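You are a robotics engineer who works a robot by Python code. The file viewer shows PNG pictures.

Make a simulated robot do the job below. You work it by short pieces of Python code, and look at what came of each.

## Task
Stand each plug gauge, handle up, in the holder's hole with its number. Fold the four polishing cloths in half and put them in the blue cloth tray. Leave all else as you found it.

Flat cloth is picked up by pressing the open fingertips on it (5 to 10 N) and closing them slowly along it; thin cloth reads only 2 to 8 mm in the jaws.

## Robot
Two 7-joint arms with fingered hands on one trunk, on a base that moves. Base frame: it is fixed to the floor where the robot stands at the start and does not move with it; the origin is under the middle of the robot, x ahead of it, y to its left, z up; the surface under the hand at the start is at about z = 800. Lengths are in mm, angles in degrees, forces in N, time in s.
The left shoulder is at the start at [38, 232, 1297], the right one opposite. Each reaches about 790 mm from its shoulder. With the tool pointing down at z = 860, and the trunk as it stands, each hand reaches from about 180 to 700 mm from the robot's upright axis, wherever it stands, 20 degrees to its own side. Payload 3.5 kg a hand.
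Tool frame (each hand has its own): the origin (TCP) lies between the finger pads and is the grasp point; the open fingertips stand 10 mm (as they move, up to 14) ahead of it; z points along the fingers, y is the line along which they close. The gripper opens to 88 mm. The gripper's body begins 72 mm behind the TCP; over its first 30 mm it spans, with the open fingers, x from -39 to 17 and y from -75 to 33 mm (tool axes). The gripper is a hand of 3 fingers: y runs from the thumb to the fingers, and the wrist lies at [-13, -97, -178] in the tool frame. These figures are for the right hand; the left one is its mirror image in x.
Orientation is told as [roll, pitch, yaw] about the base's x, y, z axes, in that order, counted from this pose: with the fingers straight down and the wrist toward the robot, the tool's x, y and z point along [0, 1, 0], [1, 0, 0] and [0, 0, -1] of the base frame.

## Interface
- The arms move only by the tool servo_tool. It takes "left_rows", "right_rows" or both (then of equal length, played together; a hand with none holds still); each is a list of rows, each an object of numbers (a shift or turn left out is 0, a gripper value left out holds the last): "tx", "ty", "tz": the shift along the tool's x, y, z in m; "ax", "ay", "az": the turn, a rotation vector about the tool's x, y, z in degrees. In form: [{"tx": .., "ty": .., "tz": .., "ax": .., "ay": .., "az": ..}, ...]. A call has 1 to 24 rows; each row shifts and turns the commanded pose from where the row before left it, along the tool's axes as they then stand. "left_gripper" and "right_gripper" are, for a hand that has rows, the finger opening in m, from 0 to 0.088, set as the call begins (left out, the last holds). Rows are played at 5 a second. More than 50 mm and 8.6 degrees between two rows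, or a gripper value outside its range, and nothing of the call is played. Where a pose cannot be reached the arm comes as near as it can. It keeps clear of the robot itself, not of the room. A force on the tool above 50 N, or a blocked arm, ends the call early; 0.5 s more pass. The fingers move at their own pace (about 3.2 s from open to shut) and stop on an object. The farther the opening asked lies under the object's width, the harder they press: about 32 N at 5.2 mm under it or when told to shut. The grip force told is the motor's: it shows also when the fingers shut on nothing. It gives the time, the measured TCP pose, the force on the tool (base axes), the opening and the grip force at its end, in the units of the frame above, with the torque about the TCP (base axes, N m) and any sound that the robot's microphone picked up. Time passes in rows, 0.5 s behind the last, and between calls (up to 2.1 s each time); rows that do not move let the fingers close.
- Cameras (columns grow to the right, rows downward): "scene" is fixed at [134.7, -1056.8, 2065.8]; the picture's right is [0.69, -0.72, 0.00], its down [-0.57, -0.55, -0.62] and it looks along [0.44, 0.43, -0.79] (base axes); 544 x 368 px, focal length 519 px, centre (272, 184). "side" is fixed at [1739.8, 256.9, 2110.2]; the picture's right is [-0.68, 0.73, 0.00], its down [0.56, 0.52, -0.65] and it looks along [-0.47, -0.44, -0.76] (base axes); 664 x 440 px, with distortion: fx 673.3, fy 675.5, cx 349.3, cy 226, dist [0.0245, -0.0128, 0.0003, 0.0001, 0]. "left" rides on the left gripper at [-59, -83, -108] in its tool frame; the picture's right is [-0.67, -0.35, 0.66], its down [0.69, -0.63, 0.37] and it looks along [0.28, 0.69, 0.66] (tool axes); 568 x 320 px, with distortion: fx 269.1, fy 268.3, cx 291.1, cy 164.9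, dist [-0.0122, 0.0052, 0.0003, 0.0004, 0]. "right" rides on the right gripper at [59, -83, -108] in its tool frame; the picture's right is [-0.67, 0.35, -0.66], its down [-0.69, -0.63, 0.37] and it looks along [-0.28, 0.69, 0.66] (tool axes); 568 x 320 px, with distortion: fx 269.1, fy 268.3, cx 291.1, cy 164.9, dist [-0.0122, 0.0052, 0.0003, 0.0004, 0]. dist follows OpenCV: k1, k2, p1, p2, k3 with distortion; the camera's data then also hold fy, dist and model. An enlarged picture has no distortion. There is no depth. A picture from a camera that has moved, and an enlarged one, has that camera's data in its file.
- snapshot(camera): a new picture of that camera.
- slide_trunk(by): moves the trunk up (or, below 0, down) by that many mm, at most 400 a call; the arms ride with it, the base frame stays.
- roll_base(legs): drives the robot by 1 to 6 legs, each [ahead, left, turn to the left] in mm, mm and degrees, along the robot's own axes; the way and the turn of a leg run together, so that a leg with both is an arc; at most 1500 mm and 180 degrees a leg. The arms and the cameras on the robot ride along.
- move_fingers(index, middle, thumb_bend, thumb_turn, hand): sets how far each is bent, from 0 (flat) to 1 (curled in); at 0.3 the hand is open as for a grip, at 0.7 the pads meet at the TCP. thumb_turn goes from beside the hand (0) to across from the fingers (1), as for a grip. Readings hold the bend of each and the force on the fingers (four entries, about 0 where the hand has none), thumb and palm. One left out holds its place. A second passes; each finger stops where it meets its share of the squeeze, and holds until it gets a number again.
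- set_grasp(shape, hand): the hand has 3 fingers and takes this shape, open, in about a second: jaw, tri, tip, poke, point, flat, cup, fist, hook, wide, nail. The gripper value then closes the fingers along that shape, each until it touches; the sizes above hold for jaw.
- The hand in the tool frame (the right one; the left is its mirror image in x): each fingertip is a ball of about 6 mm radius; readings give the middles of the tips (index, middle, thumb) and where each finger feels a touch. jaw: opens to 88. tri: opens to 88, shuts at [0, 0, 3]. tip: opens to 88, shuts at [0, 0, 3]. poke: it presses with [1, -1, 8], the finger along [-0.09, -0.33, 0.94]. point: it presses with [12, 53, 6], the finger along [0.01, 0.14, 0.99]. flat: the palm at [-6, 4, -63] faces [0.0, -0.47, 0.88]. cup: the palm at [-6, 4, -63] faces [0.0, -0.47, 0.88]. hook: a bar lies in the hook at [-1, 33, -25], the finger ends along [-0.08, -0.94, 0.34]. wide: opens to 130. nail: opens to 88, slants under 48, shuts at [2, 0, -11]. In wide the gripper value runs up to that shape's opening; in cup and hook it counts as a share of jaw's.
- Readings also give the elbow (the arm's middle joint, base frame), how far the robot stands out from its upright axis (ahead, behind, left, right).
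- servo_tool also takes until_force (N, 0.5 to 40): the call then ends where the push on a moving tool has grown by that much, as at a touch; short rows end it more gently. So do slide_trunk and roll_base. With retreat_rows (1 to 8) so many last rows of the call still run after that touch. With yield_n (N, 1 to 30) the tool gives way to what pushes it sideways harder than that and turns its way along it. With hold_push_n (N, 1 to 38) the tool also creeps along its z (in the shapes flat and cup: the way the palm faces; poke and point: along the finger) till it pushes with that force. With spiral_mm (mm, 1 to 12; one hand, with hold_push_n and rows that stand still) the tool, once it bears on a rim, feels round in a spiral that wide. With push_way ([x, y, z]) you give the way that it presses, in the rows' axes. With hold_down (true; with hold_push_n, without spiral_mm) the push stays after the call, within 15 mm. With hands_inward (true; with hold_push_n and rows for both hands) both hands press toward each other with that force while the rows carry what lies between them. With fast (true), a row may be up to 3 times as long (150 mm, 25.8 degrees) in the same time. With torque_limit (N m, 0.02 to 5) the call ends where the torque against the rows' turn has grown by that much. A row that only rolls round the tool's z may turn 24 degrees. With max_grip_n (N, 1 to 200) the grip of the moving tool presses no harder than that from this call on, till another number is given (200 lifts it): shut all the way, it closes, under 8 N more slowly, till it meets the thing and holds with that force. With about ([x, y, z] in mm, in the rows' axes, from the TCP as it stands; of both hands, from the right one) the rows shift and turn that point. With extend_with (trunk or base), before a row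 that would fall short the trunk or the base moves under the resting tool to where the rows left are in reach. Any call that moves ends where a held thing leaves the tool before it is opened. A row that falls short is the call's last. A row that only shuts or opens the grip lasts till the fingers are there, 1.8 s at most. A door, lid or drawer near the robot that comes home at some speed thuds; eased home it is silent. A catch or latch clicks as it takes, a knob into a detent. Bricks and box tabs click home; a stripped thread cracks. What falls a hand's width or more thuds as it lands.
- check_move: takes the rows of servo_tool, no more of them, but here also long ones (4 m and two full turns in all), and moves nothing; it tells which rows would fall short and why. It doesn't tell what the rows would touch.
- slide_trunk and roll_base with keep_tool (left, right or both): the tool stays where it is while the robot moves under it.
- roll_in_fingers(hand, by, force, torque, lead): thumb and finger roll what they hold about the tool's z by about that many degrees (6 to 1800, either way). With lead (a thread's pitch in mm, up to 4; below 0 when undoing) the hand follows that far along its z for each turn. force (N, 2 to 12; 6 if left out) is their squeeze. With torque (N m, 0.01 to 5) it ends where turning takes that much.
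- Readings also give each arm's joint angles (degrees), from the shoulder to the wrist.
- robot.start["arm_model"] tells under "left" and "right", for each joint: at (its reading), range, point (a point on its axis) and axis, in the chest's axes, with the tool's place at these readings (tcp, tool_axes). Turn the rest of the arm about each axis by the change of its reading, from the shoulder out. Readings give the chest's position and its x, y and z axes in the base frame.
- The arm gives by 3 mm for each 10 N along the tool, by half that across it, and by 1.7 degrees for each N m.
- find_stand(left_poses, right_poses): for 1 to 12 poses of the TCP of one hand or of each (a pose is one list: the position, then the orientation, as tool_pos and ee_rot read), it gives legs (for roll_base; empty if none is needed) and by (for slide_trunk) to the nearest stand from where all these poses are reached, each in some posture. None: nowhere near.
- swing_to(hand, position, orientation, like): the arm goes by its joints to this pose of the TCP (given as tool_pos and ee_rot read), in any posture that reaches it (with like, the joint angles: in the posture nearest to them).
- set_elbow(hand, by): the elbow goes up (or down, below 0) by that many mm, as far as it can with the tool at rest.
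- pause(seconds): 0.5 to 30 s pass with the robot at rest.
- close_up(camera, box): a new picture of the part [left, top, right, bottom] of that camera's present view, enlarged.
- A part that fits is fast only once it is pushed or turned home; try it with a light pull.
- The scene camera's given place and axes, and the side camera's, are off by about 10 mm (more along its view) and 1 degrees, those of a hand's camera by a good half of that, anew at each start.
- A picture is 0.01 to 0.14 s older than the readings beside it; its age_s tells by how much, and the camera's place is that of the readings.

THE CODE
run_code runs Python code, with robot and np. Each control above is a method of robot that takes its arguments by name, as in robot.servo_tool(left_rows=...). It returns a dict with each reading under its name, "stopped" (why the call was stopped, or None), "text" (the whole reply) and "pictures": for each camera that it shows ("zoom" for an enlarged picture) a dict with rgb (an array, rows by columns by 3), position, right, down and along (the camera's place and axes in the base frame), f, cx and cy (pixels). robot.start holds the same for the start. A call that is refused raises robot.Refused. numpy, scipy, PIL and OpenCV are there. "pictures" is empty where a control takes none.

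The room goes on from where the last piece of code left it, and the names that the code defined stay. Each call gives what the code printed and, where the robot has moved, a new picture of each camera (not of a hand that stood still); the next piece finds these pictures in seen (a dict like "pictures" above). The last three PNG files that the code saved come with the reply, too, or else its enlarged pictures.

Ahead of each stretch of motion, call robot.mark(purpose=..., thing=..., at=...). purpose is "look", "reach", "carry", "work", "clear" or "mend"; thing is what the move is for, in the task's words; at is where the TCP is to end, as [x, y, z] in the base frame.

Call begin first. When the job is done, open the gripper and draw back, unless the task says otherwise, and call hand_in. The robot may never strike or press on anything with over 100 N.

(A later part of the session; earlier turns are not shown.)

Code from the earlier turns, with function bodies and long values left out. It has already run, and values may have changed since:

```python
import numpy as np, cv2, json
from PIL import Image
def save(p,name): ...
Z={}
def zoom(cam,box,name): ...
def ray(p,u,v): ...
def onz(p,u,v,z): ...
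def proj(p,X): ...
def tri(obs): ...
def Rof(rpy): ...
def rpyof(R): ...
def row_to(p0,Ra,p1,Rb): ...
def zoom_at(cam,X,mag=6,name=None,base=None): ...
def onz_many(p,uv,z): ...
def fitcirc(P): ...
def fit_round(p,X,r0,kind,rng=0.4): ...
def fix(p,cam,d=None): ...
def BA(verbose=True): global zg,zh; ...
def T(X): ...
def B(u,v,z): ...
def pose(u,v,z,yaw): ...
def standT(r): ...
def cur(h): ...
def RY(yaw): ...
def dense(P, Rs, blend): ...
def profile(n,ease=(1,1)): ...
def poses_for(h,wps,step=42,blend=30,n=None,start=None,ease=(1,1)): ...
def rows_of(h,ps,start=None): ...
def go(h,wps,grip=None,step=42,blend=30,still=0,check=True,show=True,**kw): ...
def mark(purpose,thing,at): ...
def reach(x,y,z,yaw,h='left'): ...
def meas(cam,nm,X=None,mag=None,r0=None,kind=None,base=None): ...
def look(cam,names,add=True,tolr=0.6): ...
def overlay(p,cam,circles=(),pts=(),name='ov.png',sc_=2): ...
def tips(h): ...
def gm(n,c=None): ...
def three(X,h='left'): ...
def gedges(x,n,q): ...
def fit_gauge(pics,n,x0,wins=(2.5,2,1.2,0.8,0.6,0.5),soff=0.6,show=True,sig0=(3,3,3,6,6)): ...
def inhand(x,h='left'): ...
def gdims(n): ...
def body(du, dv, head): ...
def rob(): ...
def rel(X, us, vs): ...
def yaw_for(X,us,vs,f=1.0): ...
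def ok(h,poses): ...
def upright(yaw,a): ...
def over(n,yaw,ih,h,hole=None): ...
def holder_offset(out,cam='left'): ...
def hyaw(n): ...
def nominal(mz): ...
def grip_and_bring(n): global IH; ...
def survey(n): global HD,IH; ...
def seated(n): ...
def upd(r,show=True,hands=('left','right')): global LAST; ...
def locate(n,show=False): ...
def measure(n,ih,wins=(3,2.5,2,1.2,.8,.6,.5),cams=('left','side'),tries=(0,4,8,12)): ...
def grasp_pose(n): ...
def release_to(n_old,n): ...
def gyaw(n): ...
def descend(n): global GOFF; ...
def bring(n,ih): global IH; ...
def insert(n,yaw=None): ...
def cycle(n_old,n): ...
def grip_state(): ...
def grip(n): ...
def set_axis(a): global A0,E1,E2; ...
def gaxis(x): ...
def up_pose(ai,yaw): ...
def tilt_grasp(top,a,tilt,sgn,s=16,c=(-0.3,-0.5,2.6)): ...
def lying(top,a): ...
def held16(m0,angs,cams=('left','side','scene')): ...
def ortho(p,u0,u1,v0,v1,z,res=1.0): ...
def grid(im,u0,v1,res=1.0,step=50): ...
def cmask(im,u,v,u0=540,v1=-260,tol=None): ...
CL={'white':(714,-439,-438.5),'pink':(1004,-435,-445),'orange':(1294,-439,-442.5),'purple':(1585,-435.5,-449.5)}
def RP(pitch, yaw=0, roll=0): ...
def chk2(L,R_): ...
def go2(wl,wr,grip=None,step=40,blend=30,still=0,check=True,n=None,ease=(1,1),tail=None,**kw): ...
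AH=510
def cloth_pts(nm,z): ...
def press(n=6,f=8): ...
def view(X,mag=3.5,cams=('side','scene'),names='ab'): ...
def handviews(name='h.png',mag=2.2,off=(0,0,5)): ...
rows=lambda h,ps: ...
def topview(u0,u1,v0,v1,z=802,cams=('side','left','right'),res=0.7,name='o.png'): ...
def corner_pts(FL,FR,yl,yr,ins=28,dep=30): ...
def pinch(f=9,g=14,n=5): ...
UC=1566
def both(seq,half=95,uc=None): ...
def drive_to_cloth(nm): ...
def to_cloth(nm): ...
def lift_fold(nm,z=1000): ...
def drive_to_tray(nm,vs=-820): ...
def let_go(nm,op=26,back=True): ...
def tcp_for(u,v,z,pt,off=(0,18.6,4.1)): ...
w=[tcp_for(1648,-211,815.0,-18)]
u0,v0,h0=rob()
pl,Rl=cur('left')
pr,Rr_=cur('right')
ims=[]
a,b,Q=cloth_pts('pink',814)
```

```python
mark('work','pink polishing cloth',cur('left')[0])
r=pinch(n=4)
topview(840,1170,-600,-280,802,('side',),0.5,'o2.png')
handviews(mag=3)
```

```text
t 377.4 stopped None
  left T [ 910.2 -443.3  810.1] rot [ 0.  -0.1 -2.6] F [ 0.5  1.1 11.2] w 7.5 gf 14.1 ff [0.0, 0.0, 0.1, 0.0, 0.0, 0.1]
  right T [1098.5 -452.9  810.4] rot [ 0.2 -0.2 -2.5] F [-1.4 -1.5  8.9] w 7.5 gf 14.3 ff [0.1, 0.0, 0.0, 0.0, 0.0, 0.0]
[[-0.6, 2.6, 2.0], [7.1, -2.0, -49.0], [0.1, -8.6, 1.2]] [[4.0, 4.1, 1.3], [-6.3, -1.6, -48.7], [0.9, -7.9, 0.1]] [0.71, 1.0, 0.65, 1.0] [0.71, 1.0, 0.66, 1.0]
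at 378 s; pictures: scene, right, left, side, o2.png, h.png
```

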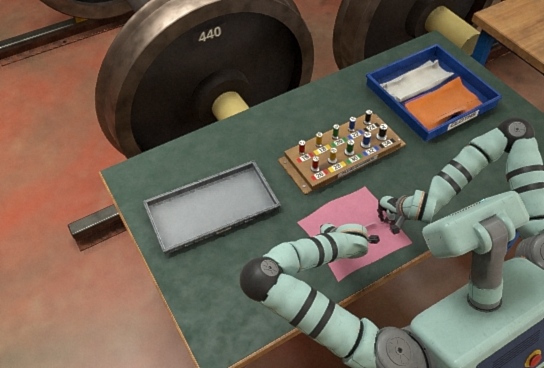

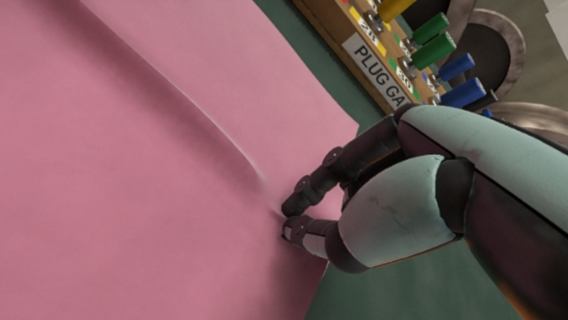

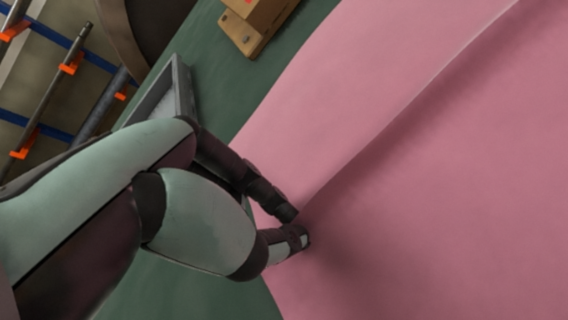

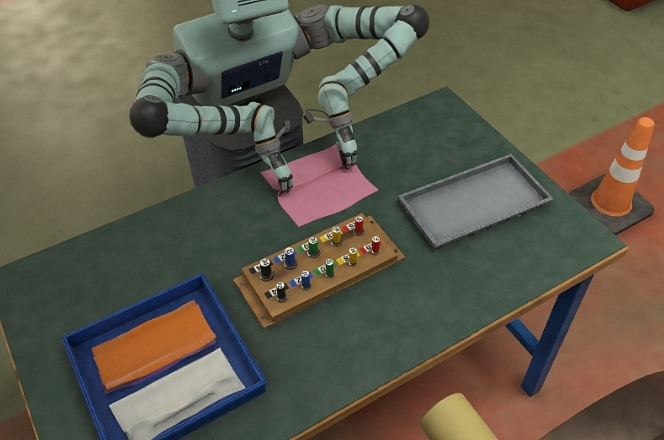

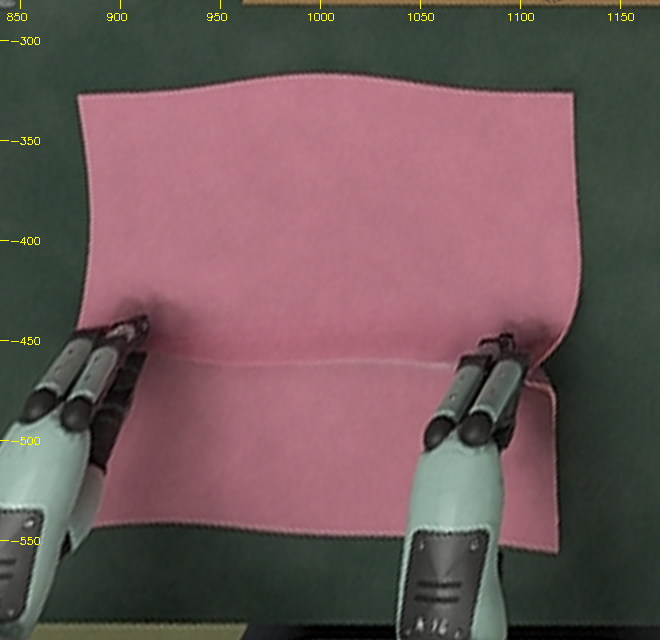

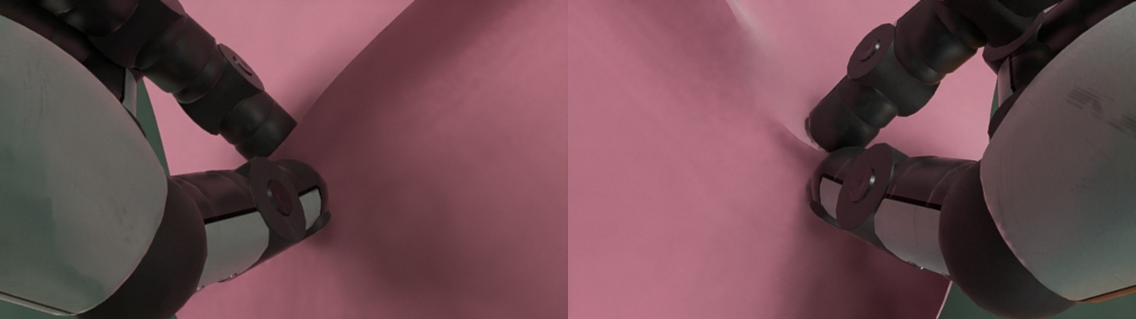

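```python
pl,Rl=cur('left'); pr,Rr_=cur('right')
mark('work','pink polishing cloth',pl+[0,0,190])
r=go2([(pl+[0,0,32],Rl)],[(pr+[0,0,32],Rr_)],step=10,max_grip_n=10)
print(r['left_fingertips'],r['right_fingertips'])
handviews(mag=3)
view((pl+pr)/2+[0,0,10],mag=4,cams=('side',),names='a')
```

```text
t 379.6 stopped None
  left T [ 909.4 -443.6  838. ] rot [ 0.1  0.  -2.6] F [-0.9  0.9 -2.5] w 4.8 gf 10.0 ff [0.0, 0.0, 0.0, 0.0, 0.0, 0.0]
  right T [1099.2 -452.   839.8] rot [ 0.1 -0.1 -2.6] F [ 0.4 -0.3  0.2] w 3.7 gf 10.7 ff [0.0, 0.0, 0.0, 0.0, 0.1, 0.1]
  joints [127.0, 65.9, -99.7, 133.1, 86.2, -84.4, 124.9] [130.2, 59.1, -100.6, 131.7, 90.3, -89.0, 135.4] elbows [ 624.7 -577.4 1118. ] [1373.1 -568.4 1129. ]
[[-2.2, 2.8, 1.6], [7.1, -2.0, -49.0], [0.4, -9.0, 1.6]] [[0.7, 3.3, 1.8], [-6.3, -1.6, -48.7], [-2.9, -6.0, 1.3]]
at 380 s; pictures: scene, right, left, side, h.png, a.png
```

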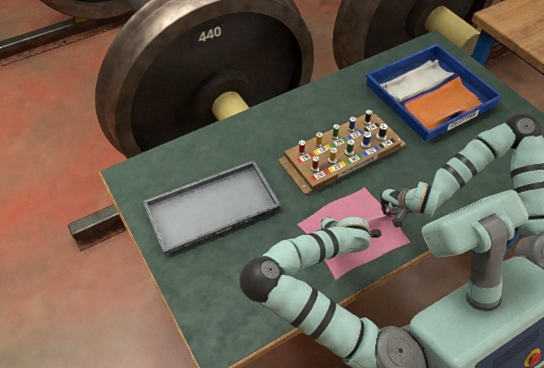

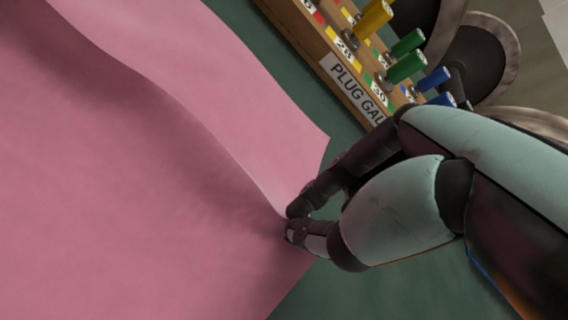

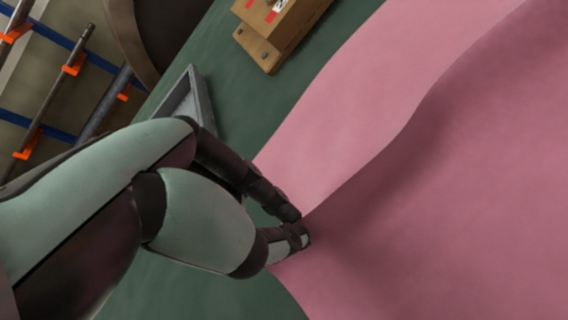

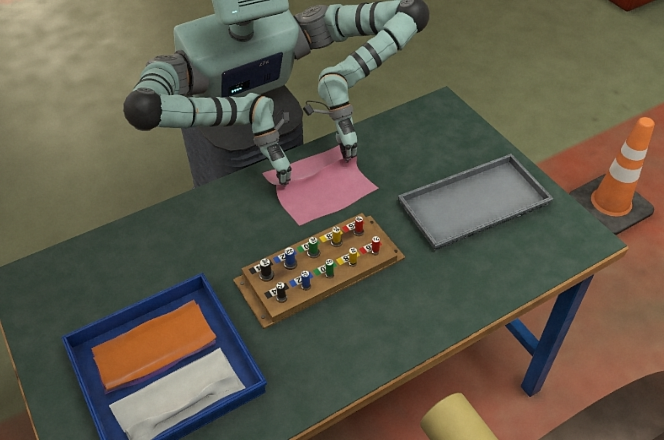

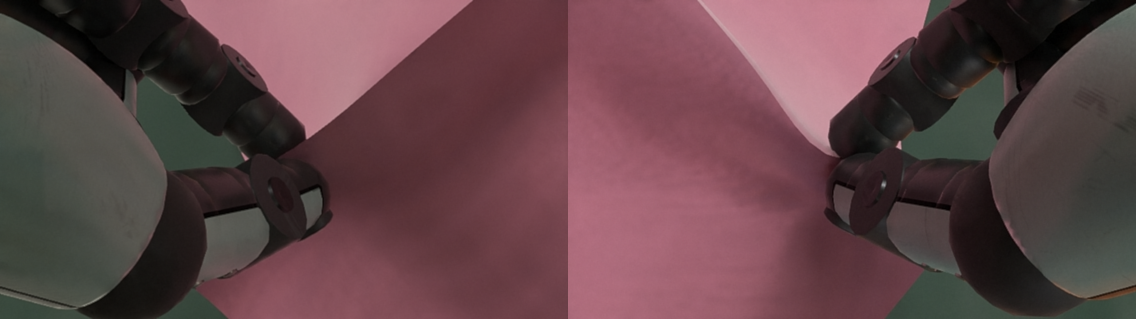

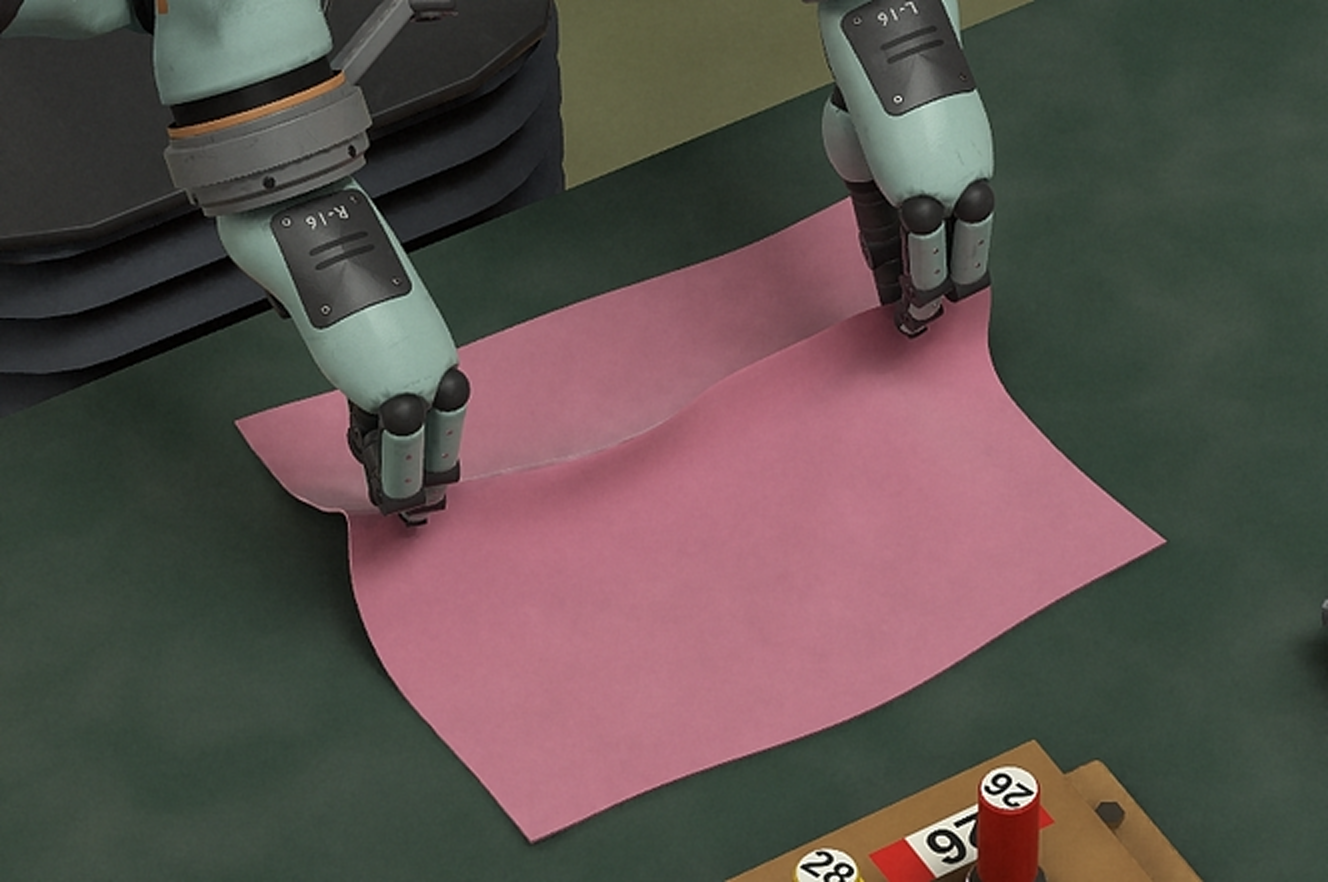

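```python
pl,Rl=cur('left'); pr,Rr_=cur('right')
A=B(1004-95.5,-433,1000); Bq=B(1004+95.5,-433,1000); mark('work','pink polishing cloth',A)
r=go2([(pl+[0,0,85],Rl),(A,RP(0))],[(pr+[0,0,85],Rr_),(Bq,RP(0))],step=18,blend=40,max_grip_n=9)
print(r['left_fingertips'],r['right_fingertips'])
pl,Rl=cur('left'); pr,Rr_=cur('right')
view((pl+pr)/2-[0,0,60],mag=3.5)
```

```text
t 382.4 stopped None
  left T [ 908.6 -432.7 1000.4] rot [ 0.   0.  -0.1] F [-1.4  0.7 -0.9] w 4.8 gf 9.0 ff [0.1, 0.0, 0.0, 0.0, 0.0, 0.0]
  right T [1099.5 -432.4  998.8] rot [-0.1 -0.1 -0.3] F [-1.  -1.1 -2. ] w 2.4 gf 8.8 ff [0.0, 0.0, 0.0, 0.0, 0.1, 0.0]
  joints [145.6, 70.2, -92.3, 120.0, 117.9, -94.0, 109.8] [145.3, 65.2, -91.5, 117.8, 117.7, -94.4, 112.4] elbows [ 622.9 -624.5 1184. ] [1387.1 -616.4 1189. ]
[[-1.7, 3.2, 2.3], [7.1, -2.0, -49.0], [0.4, -9.0, 1.6]] [[2.5, 2.8, 3.2], [-6.3, -1.6, -48.7], [-2.9, -6.0, 1.3]]
at 383 s; pictures: scene, right, left, side, a.png, b.png
```

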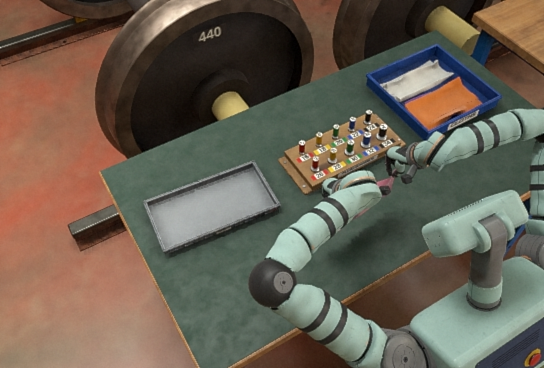

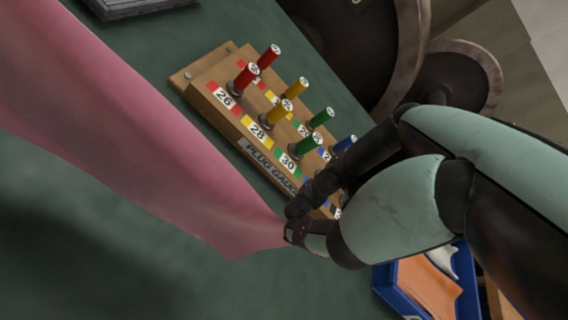

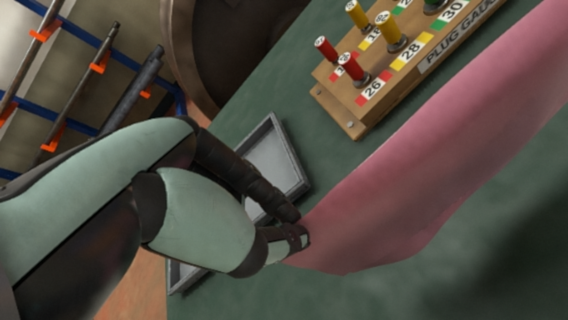

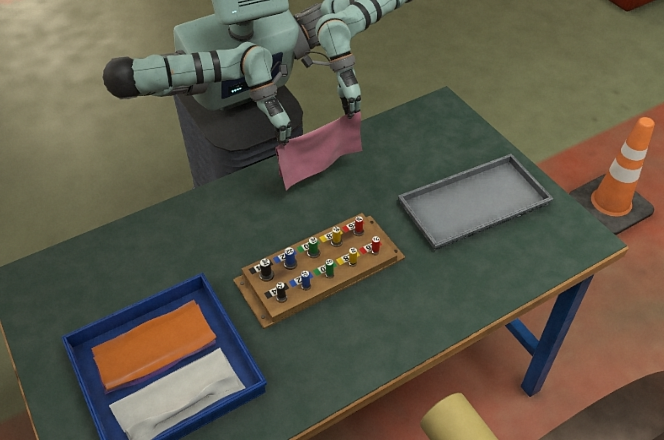

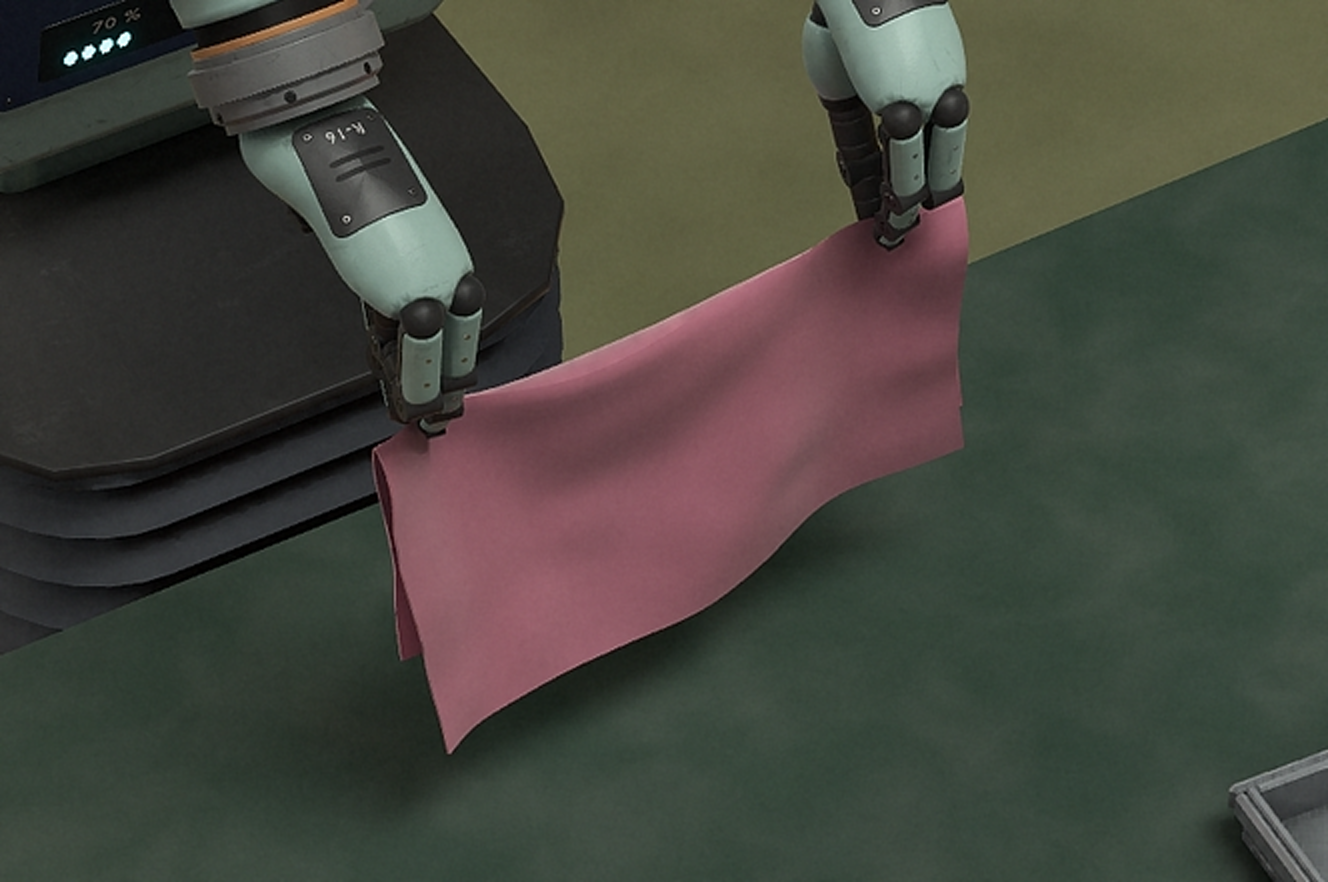

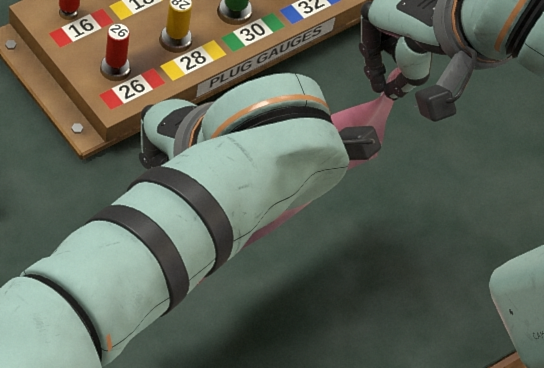

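```python
r=upd(robot.pause(seconds=1.0)); print(r['left_fingertips'],r['right_fingertips'])
handviews(mag=5)
ims=[]
for h in ('left','right'):
    p,R=cur(h); row=[]
    for cam in ('side','scene'):
        b=fix(robot.snapshot(camera=cam)['pictures'][cam],cam)
        z=zoom_at(cam,p,mag=10,base=b)['rgb']; row.append(np.array(Image.fromarray(z).resize((664,440))))
    ims.append(np.concatenate(row,1))
Image.fromarray(np.concatenate(ims,0)).save('a.png')
```

```text
t 384.4 stopped None
  left T [ 908.7 -432.4 1000. ] rot [ 0.  -0.1 -0.1] F [-1.7  0.7 -1.5] w 4.8 gf 9.5 ff [0.1, 0.0, 0.1, 0.0, 0.1, 0.0]
  right T [1099.7 -432.7  999.2] rot [-0.1 -0.2 -0.3] F [-1.  -1.2 -1.5] w 2.4 gf 8.8 ff [0.1, 0.1, 0.0, 0.1, 0.1, 0.0]
[[-1.7, 3.2, 2.3], [7.1, -2.0, -49.0], [0.4, -9.0, 1.6]] [[2.5, 2.8, 3.2], [-6.3, -1.6, -48.7], [-2.9, -6.0, 1.3]]
at 384 s; pictures: scene, side, h.png, a.png
```

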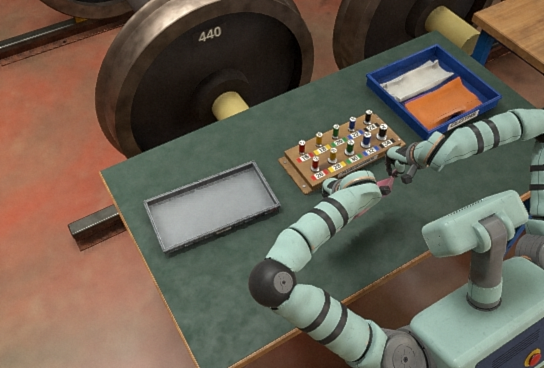

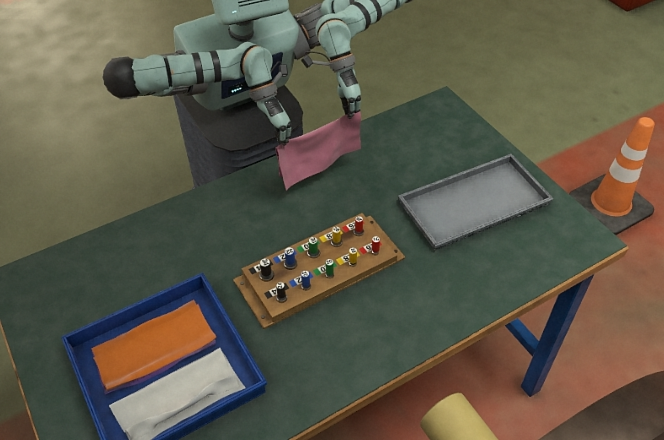

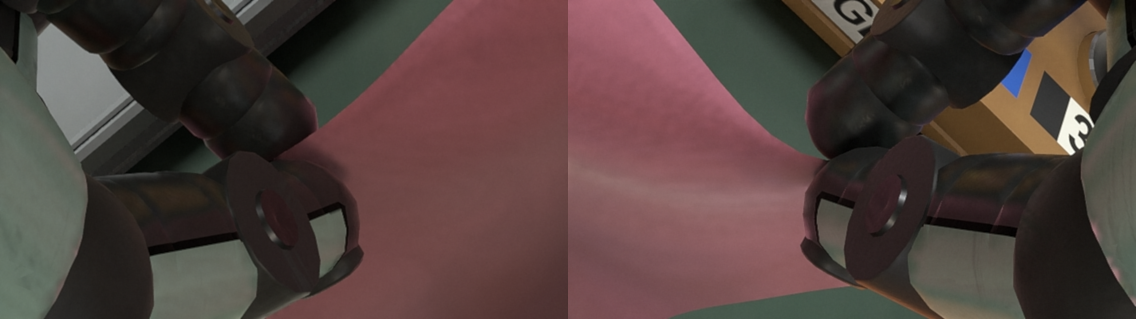

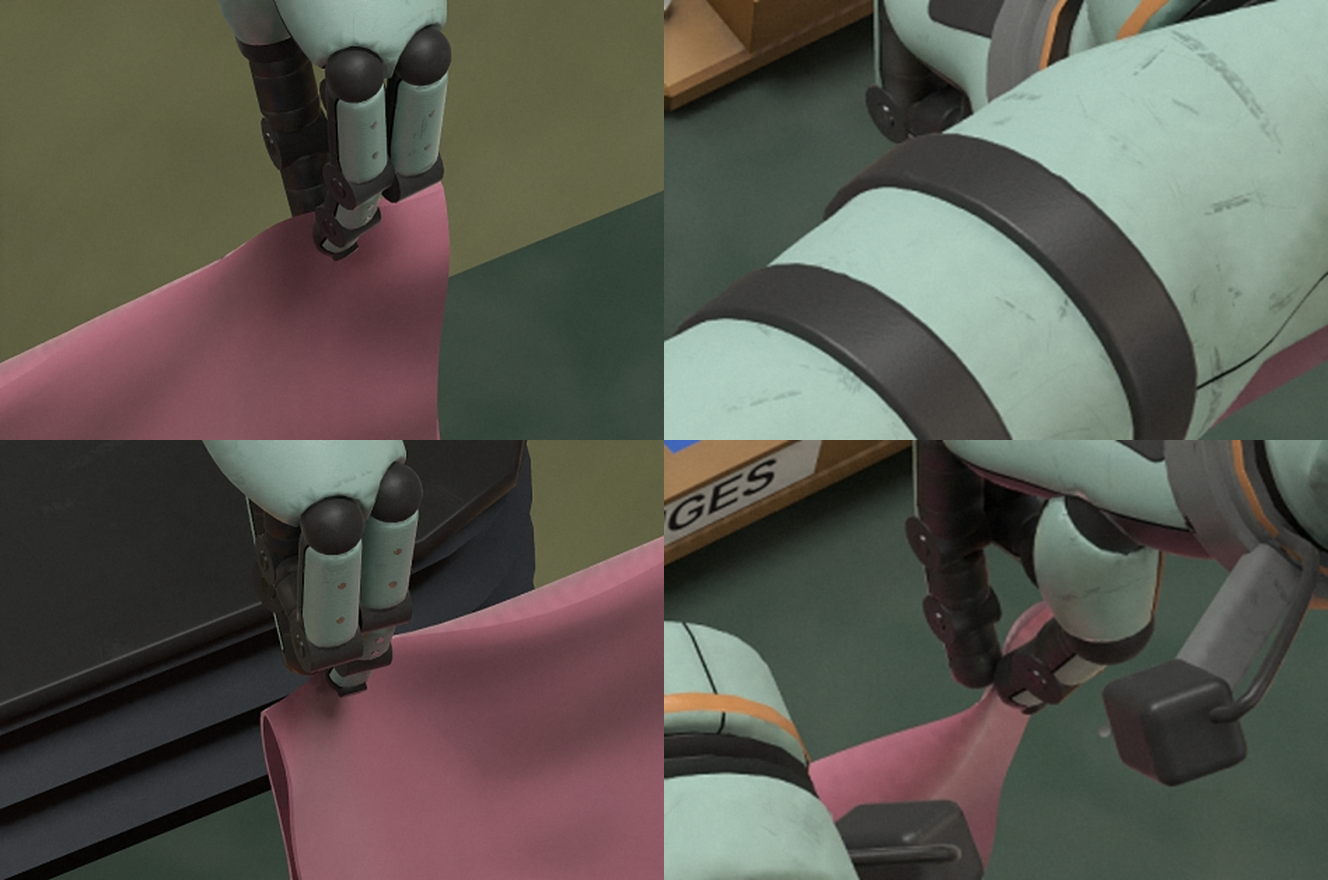

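```python
r=drive_to_tray('pink')
print(r['left_fingertips'],r['right_fingertips'])
pl,Rl=cur('left'); pr,Rr_=cur('right'); print(T(pl),T(pr))
view((pl+pr)/2-[0,0,70],mag=3.5)
HP={h:fix(robot.snapshot(camera=h)['pictures'][h],h) for h in ('left','right')}
Image.fromarray(np.concatenate([np.array(Image.fromarray(HP[h]['rgb']).resize((1136,640))) for h in ('left','right')],0)).save('h.png')
```

```text
stand (np.float64(1559.417872586322), np.float64(-817.9523572056934), 74.8) None 4.8 2.4
[[-1.7, 3.2, 2.3], [7.1, -2.0, -49.0], [0.4, -9.0, 1.6]] [[2.5, 2.8, 3.2], [-6.3, -1.6, -48.7], [-2.9, -6.0, 1.3]]
[1448.6 -304.6 1000.1] [1639.5 -304.1  999.4]
at 389 s; pictures: scene, right, left, side, a.png, b.png, h.png
```

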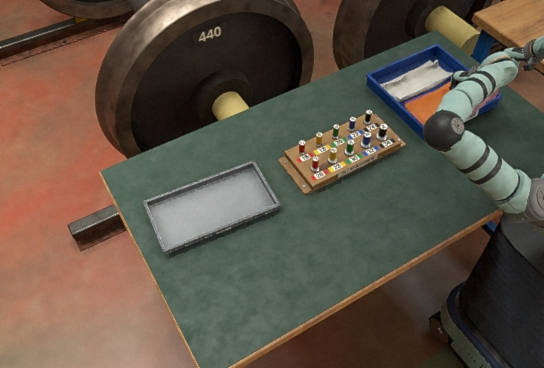

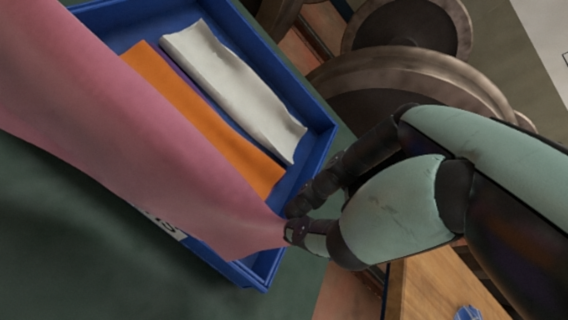

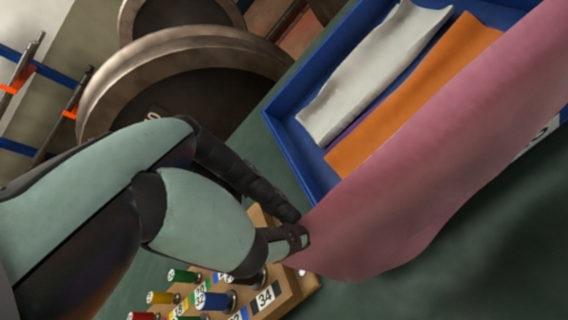

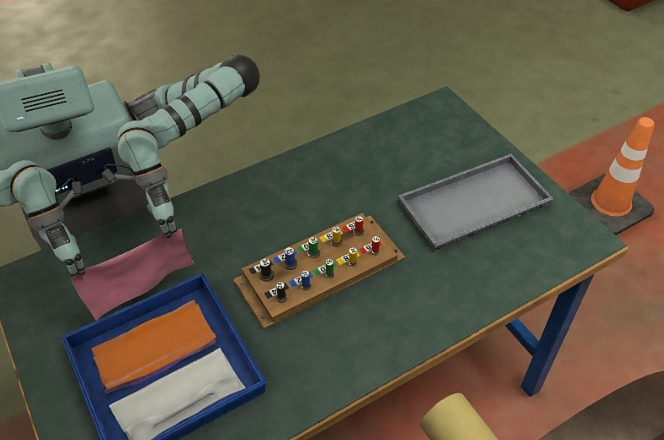

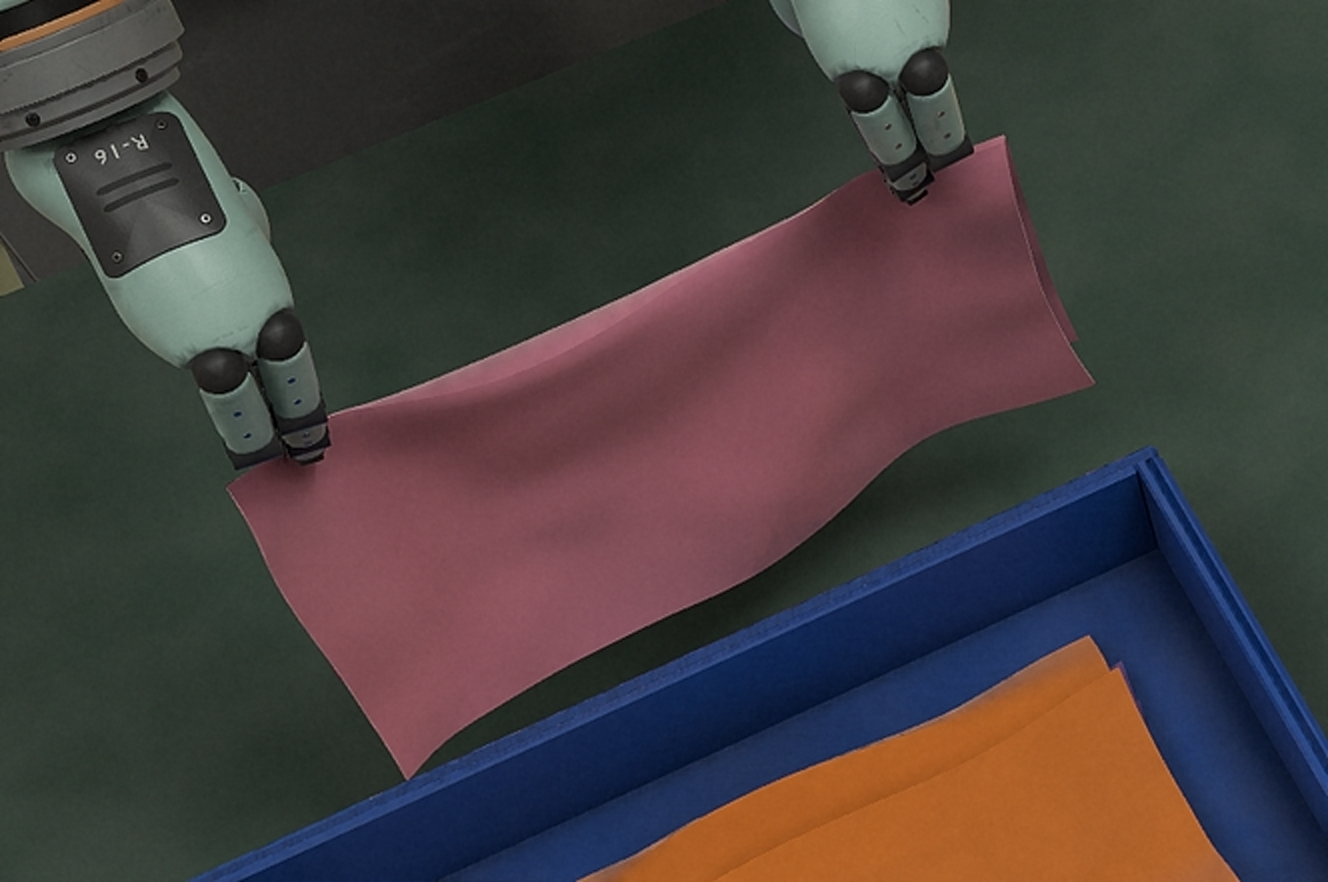

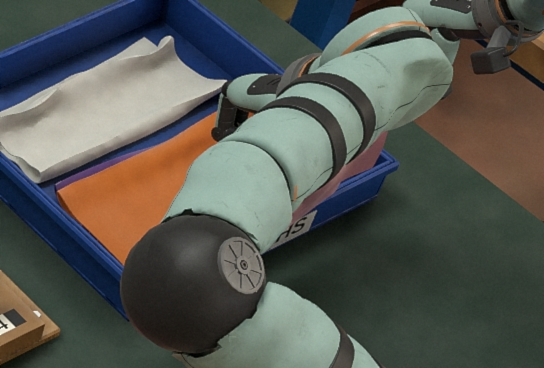

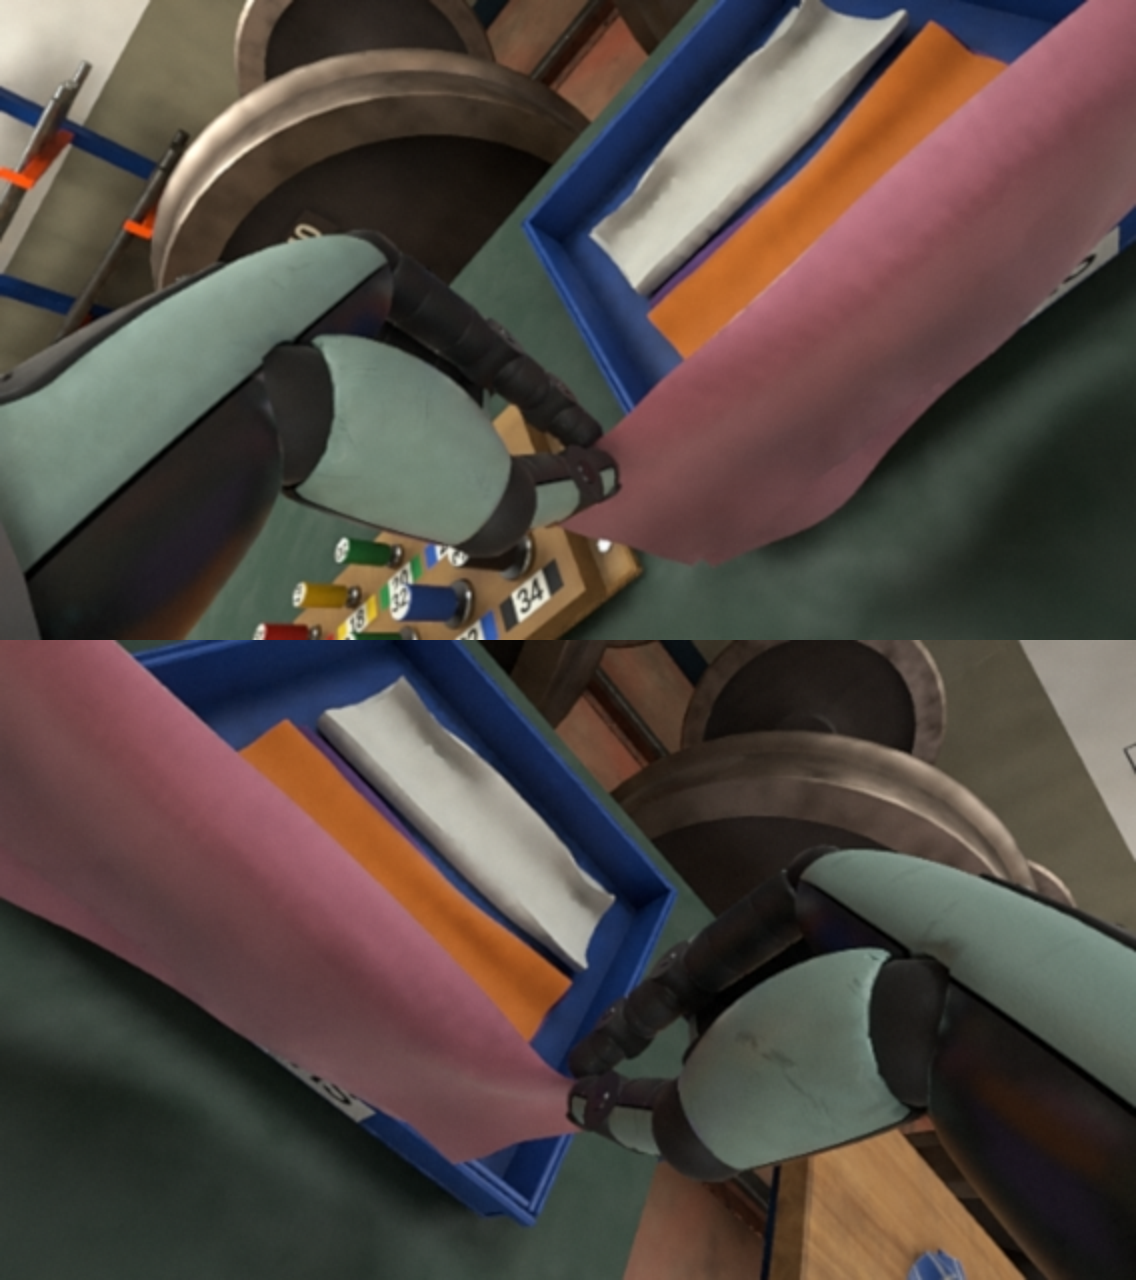

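```python
za=Z['a']
def tr(sp,h,hp): 
    X=tri([(za,sp[0]/2,sp[1]/2),(HP[h],hp[0]/2,hp[1]/2)]); return X
try:
    print('near-left',tr((1077,340),'left',(705,565)),'far-left',tr((1094,383),'left',(722,563)))
    print(T(tr((1077,340),'left',(705,565))[0]),T(tr((1094,383),'left',(722,563))[0]))
except Exception as e: print(e)
def two(seq,half=95.5):
    return [(B(UC-half,v,z),RP(pt)) for v,z,pt,dz in seq],[(B(UC+half,v,z+dz),RP(pt)) for v,z,pt,dz in seq]
wl,wr=two([(-256,992,0,8),(-246,941,-2,8),(-224,922,-4,8),(-243,911,-6,8)])
mark('carry','pink polishing cloth',B(UC-95.5,-148,840))
r=go2(wl,wr,step=11,blend=[25,8,6])
print(r['left_fingertips'],r['right_fingertips'])
view(B(UC,-220,840),mag=3.0)
topview(1410,1730,-290,-150,813,('left','right'),0.45,'o1.png')
```

```text
near-left (array([1287.8, -662. ,  873.4]), [5.1, 5.1]) far-left (array([1287.9, -658.7,  852.8]), [5.0, 5.0])
[1415.7 -304.3  873.4] [1414.9 -301.   852.8]
t 393.0 stopped None
  left T [1470.7 -242.7  910.6] rot [ 0.   5.9 -0.1] F [0.1 1.8 0.7] w 4.8 gf 8.9 ff [0.0, 0.0, 0.0, 0.0, 0.0, 0.1]
  right T [1661.7 -243.   918.4] rot [ 0.   5.8 -0. ] F [-0.8 -0.9  0.9] w 2.4 gf 8.7 ff [0.1, 0.1, 0.1, 0.1, 0.0, 0.0]
  joints [131.5, 60.0, -93.8, 108.1, 107.8, -85.6, 103.9] [130.8, 63.3, -92.4, 109.1, 108.4, -86.5, 101.6] elbows [1197.1 -441.8 1138. ] [1932.1 -452.  1136. ]
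[[-1.7, 3.2, 2.3], [7.1, -2.0, -49.0], [0.4, -9.0, 1.6]] [[2.5, 2.8, 3.2], [-6.3, -1.6, -48.7], [-2.9, -6.0, 1.3]]
at 393 s; pictures: scene, right, left, side, a.png, b.png, o1.png
```

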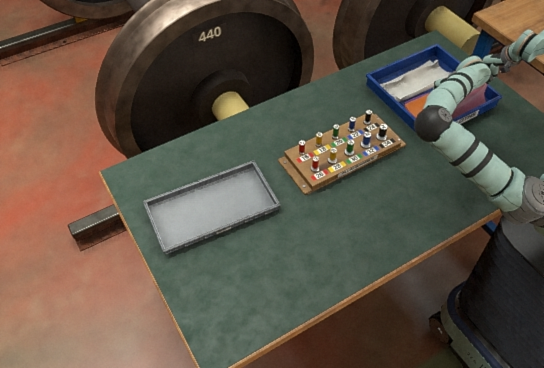

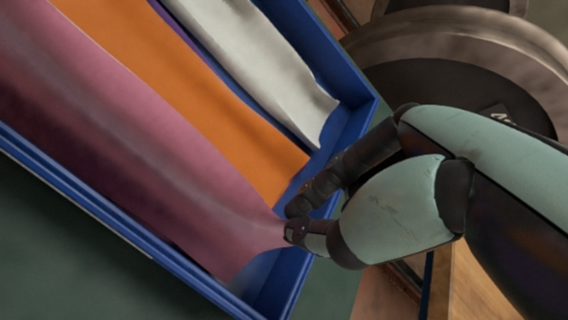

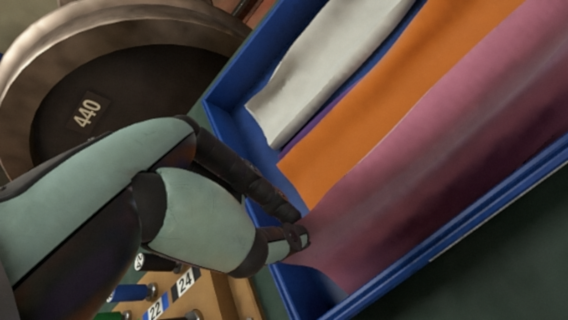

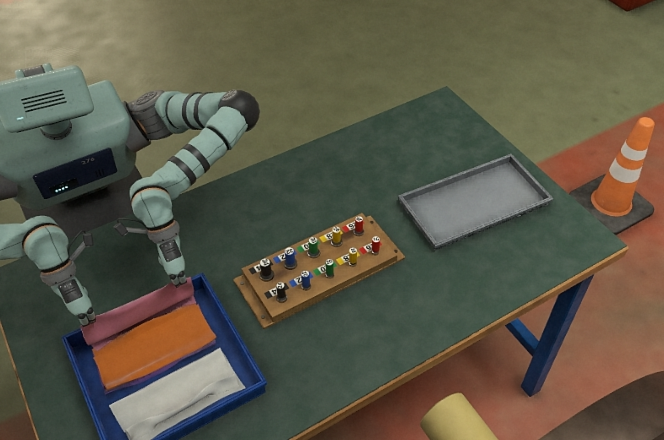

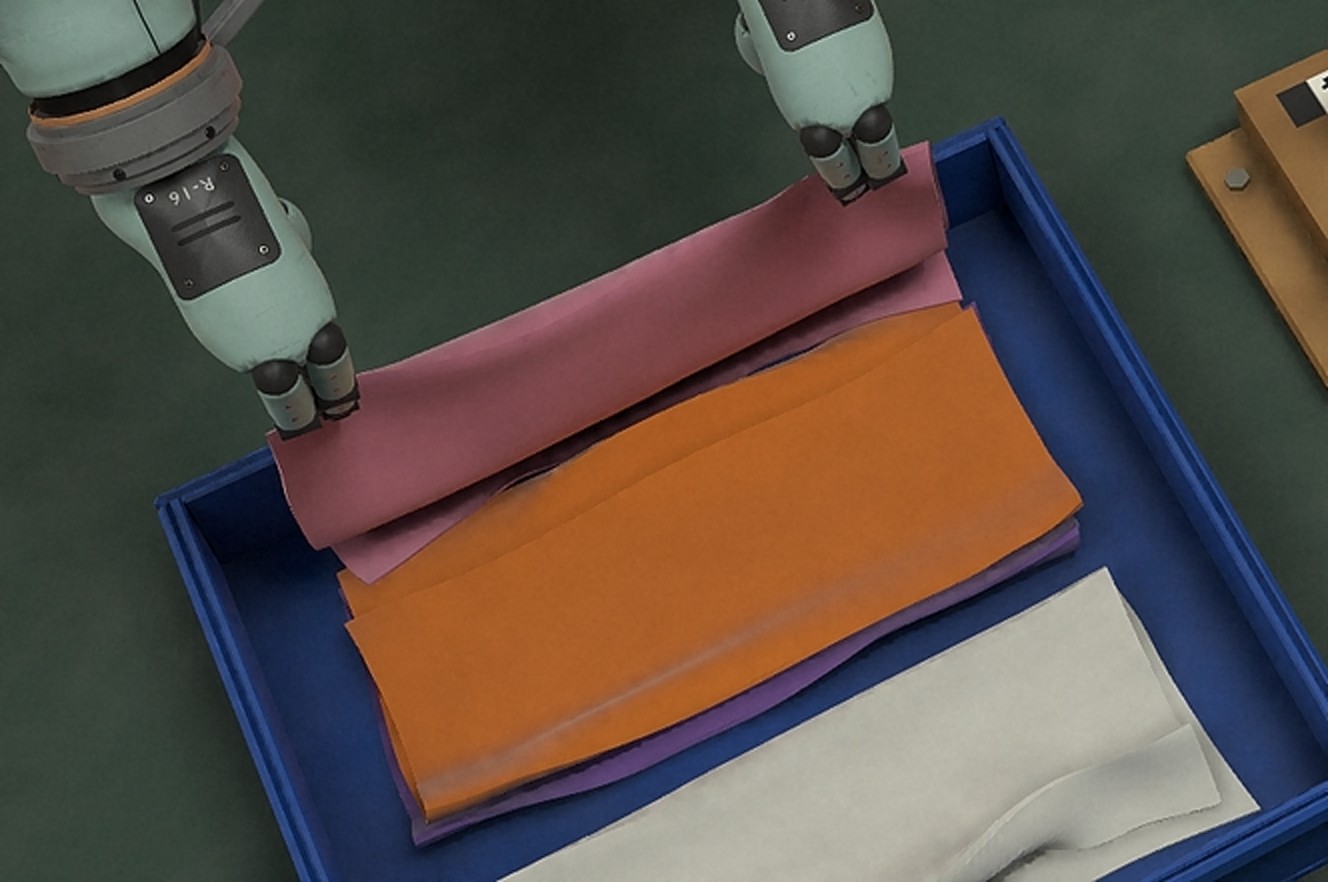

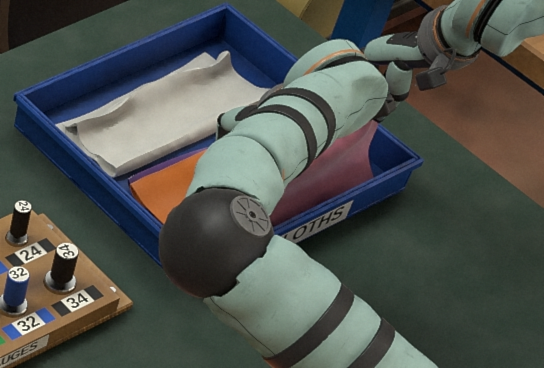

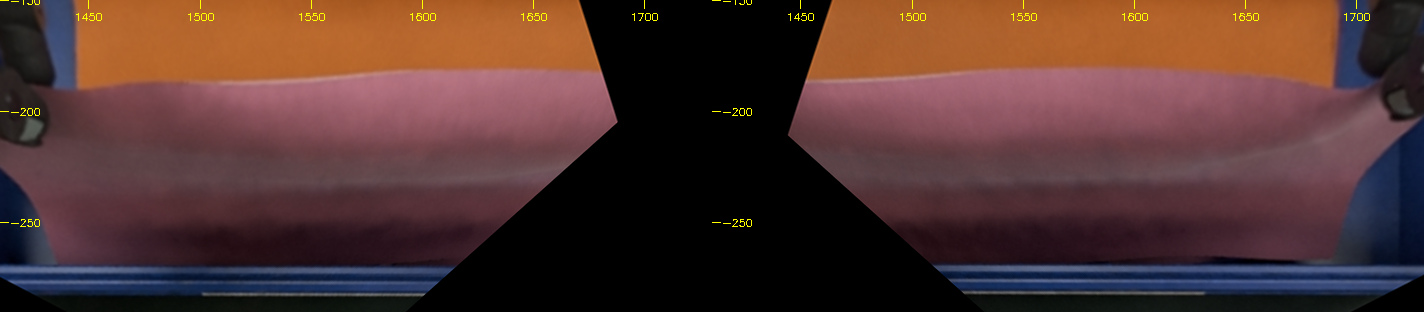

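```python
za=Z['a']; print('cam',T(za['position']))
for nm,(x,y) in dict(apexL=(930,142),apexR=(268,436),bulgeL=(947,247),bulgeR=(318,548),cornL=(962,300),cornR=(370,582),backR=(332,548),backL=(944,250)).items():
    print(nm,[T(onz(za,x/2,y/2,z)) for z in (810,850,880,915)])
ims=[]
for X in (B(1443,-245,850),B(1690,-245,850)):
    row=[]
    for cam in ('side','scene'):
        b=fix(robot.snapshot(camera=cam)['pictures'][cam],cam)
        z=zoom_at(cam,X,mag=7,base=b)['rgb']; row.append(np.array(Image.fromarray(z).resize((664,440))))
    ims.append(np.concatenate(row,1))
Image.fromarray(np.concatenate(ims,0)).save('a.png')
HP={h:fix(robot.snapshot(camera=h)['pictures'][h],h) for h in ('left','right')}
im=np.concatenate([np.array(Image.fromarray(HP[h]['rgb']).resize((1136,640))) for h in ('left','right')],0)
Image.fromarray((255*(im/255.)**0.65).astype(np.uint8)).save('h.png')
```

```text
cam [1613.1  700.6 2110.2]
apexL [array([1435.9, -300.8,  810. ]), array([1441.3, -270. ,  850. ]), array([1445.4, -246.9,  880. ]), array([1450.2, -219.9,  915. ])]
apexR [array([1699.4, -305. ,  810. ]), array([1696.8, -274.1,  850. ]), array([1694.8, -250.9,  880. ]), array([1692.5, -223.8,  915. ])]
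bulgeL [array([1450.1, -250.8,  810. ]), array([1455.2, -221.5,  850. ]), array([1458.9, -199.6,  880. ]), array([1463.3, -174. ,  915. ])]
bulgeR [array([1698.6, -248.4,  810. ]), array([1695.9, -219.2,  850. ]), array([1694. , -197.3,  880. ]), array([1691.7, -171.8,  915. ])]
cornL [array([1455., -225.,  810.]), array([1459.9, -196.6,  850. ]), array([1463.6, -175.2,  880. ]), array([1467.8, -150.3,  915. ])]
cornR [array([1686.9, -224.6,  810. ]), array([1684.7, -196.2,  850. ]), array([1683. , -174.8,  880. ]), array([1681. , -149.9,  915. ])]
backR [array([1694.2, -245.7,  810. ]), array([1691.7, -216.6,  850. ]), array([1689.9, -194.8,  880. ]), array([1687.7, -169.3,  915. ])]
backL [array([1451.7, -250.1,  810. ]), array([1456.7, -220.9,  850. ]), array([1460.4, -198.9,  880. ]), array([1464.7, -173.3,  915. ])]
at 393 s; pictures: a.png, h.png
```

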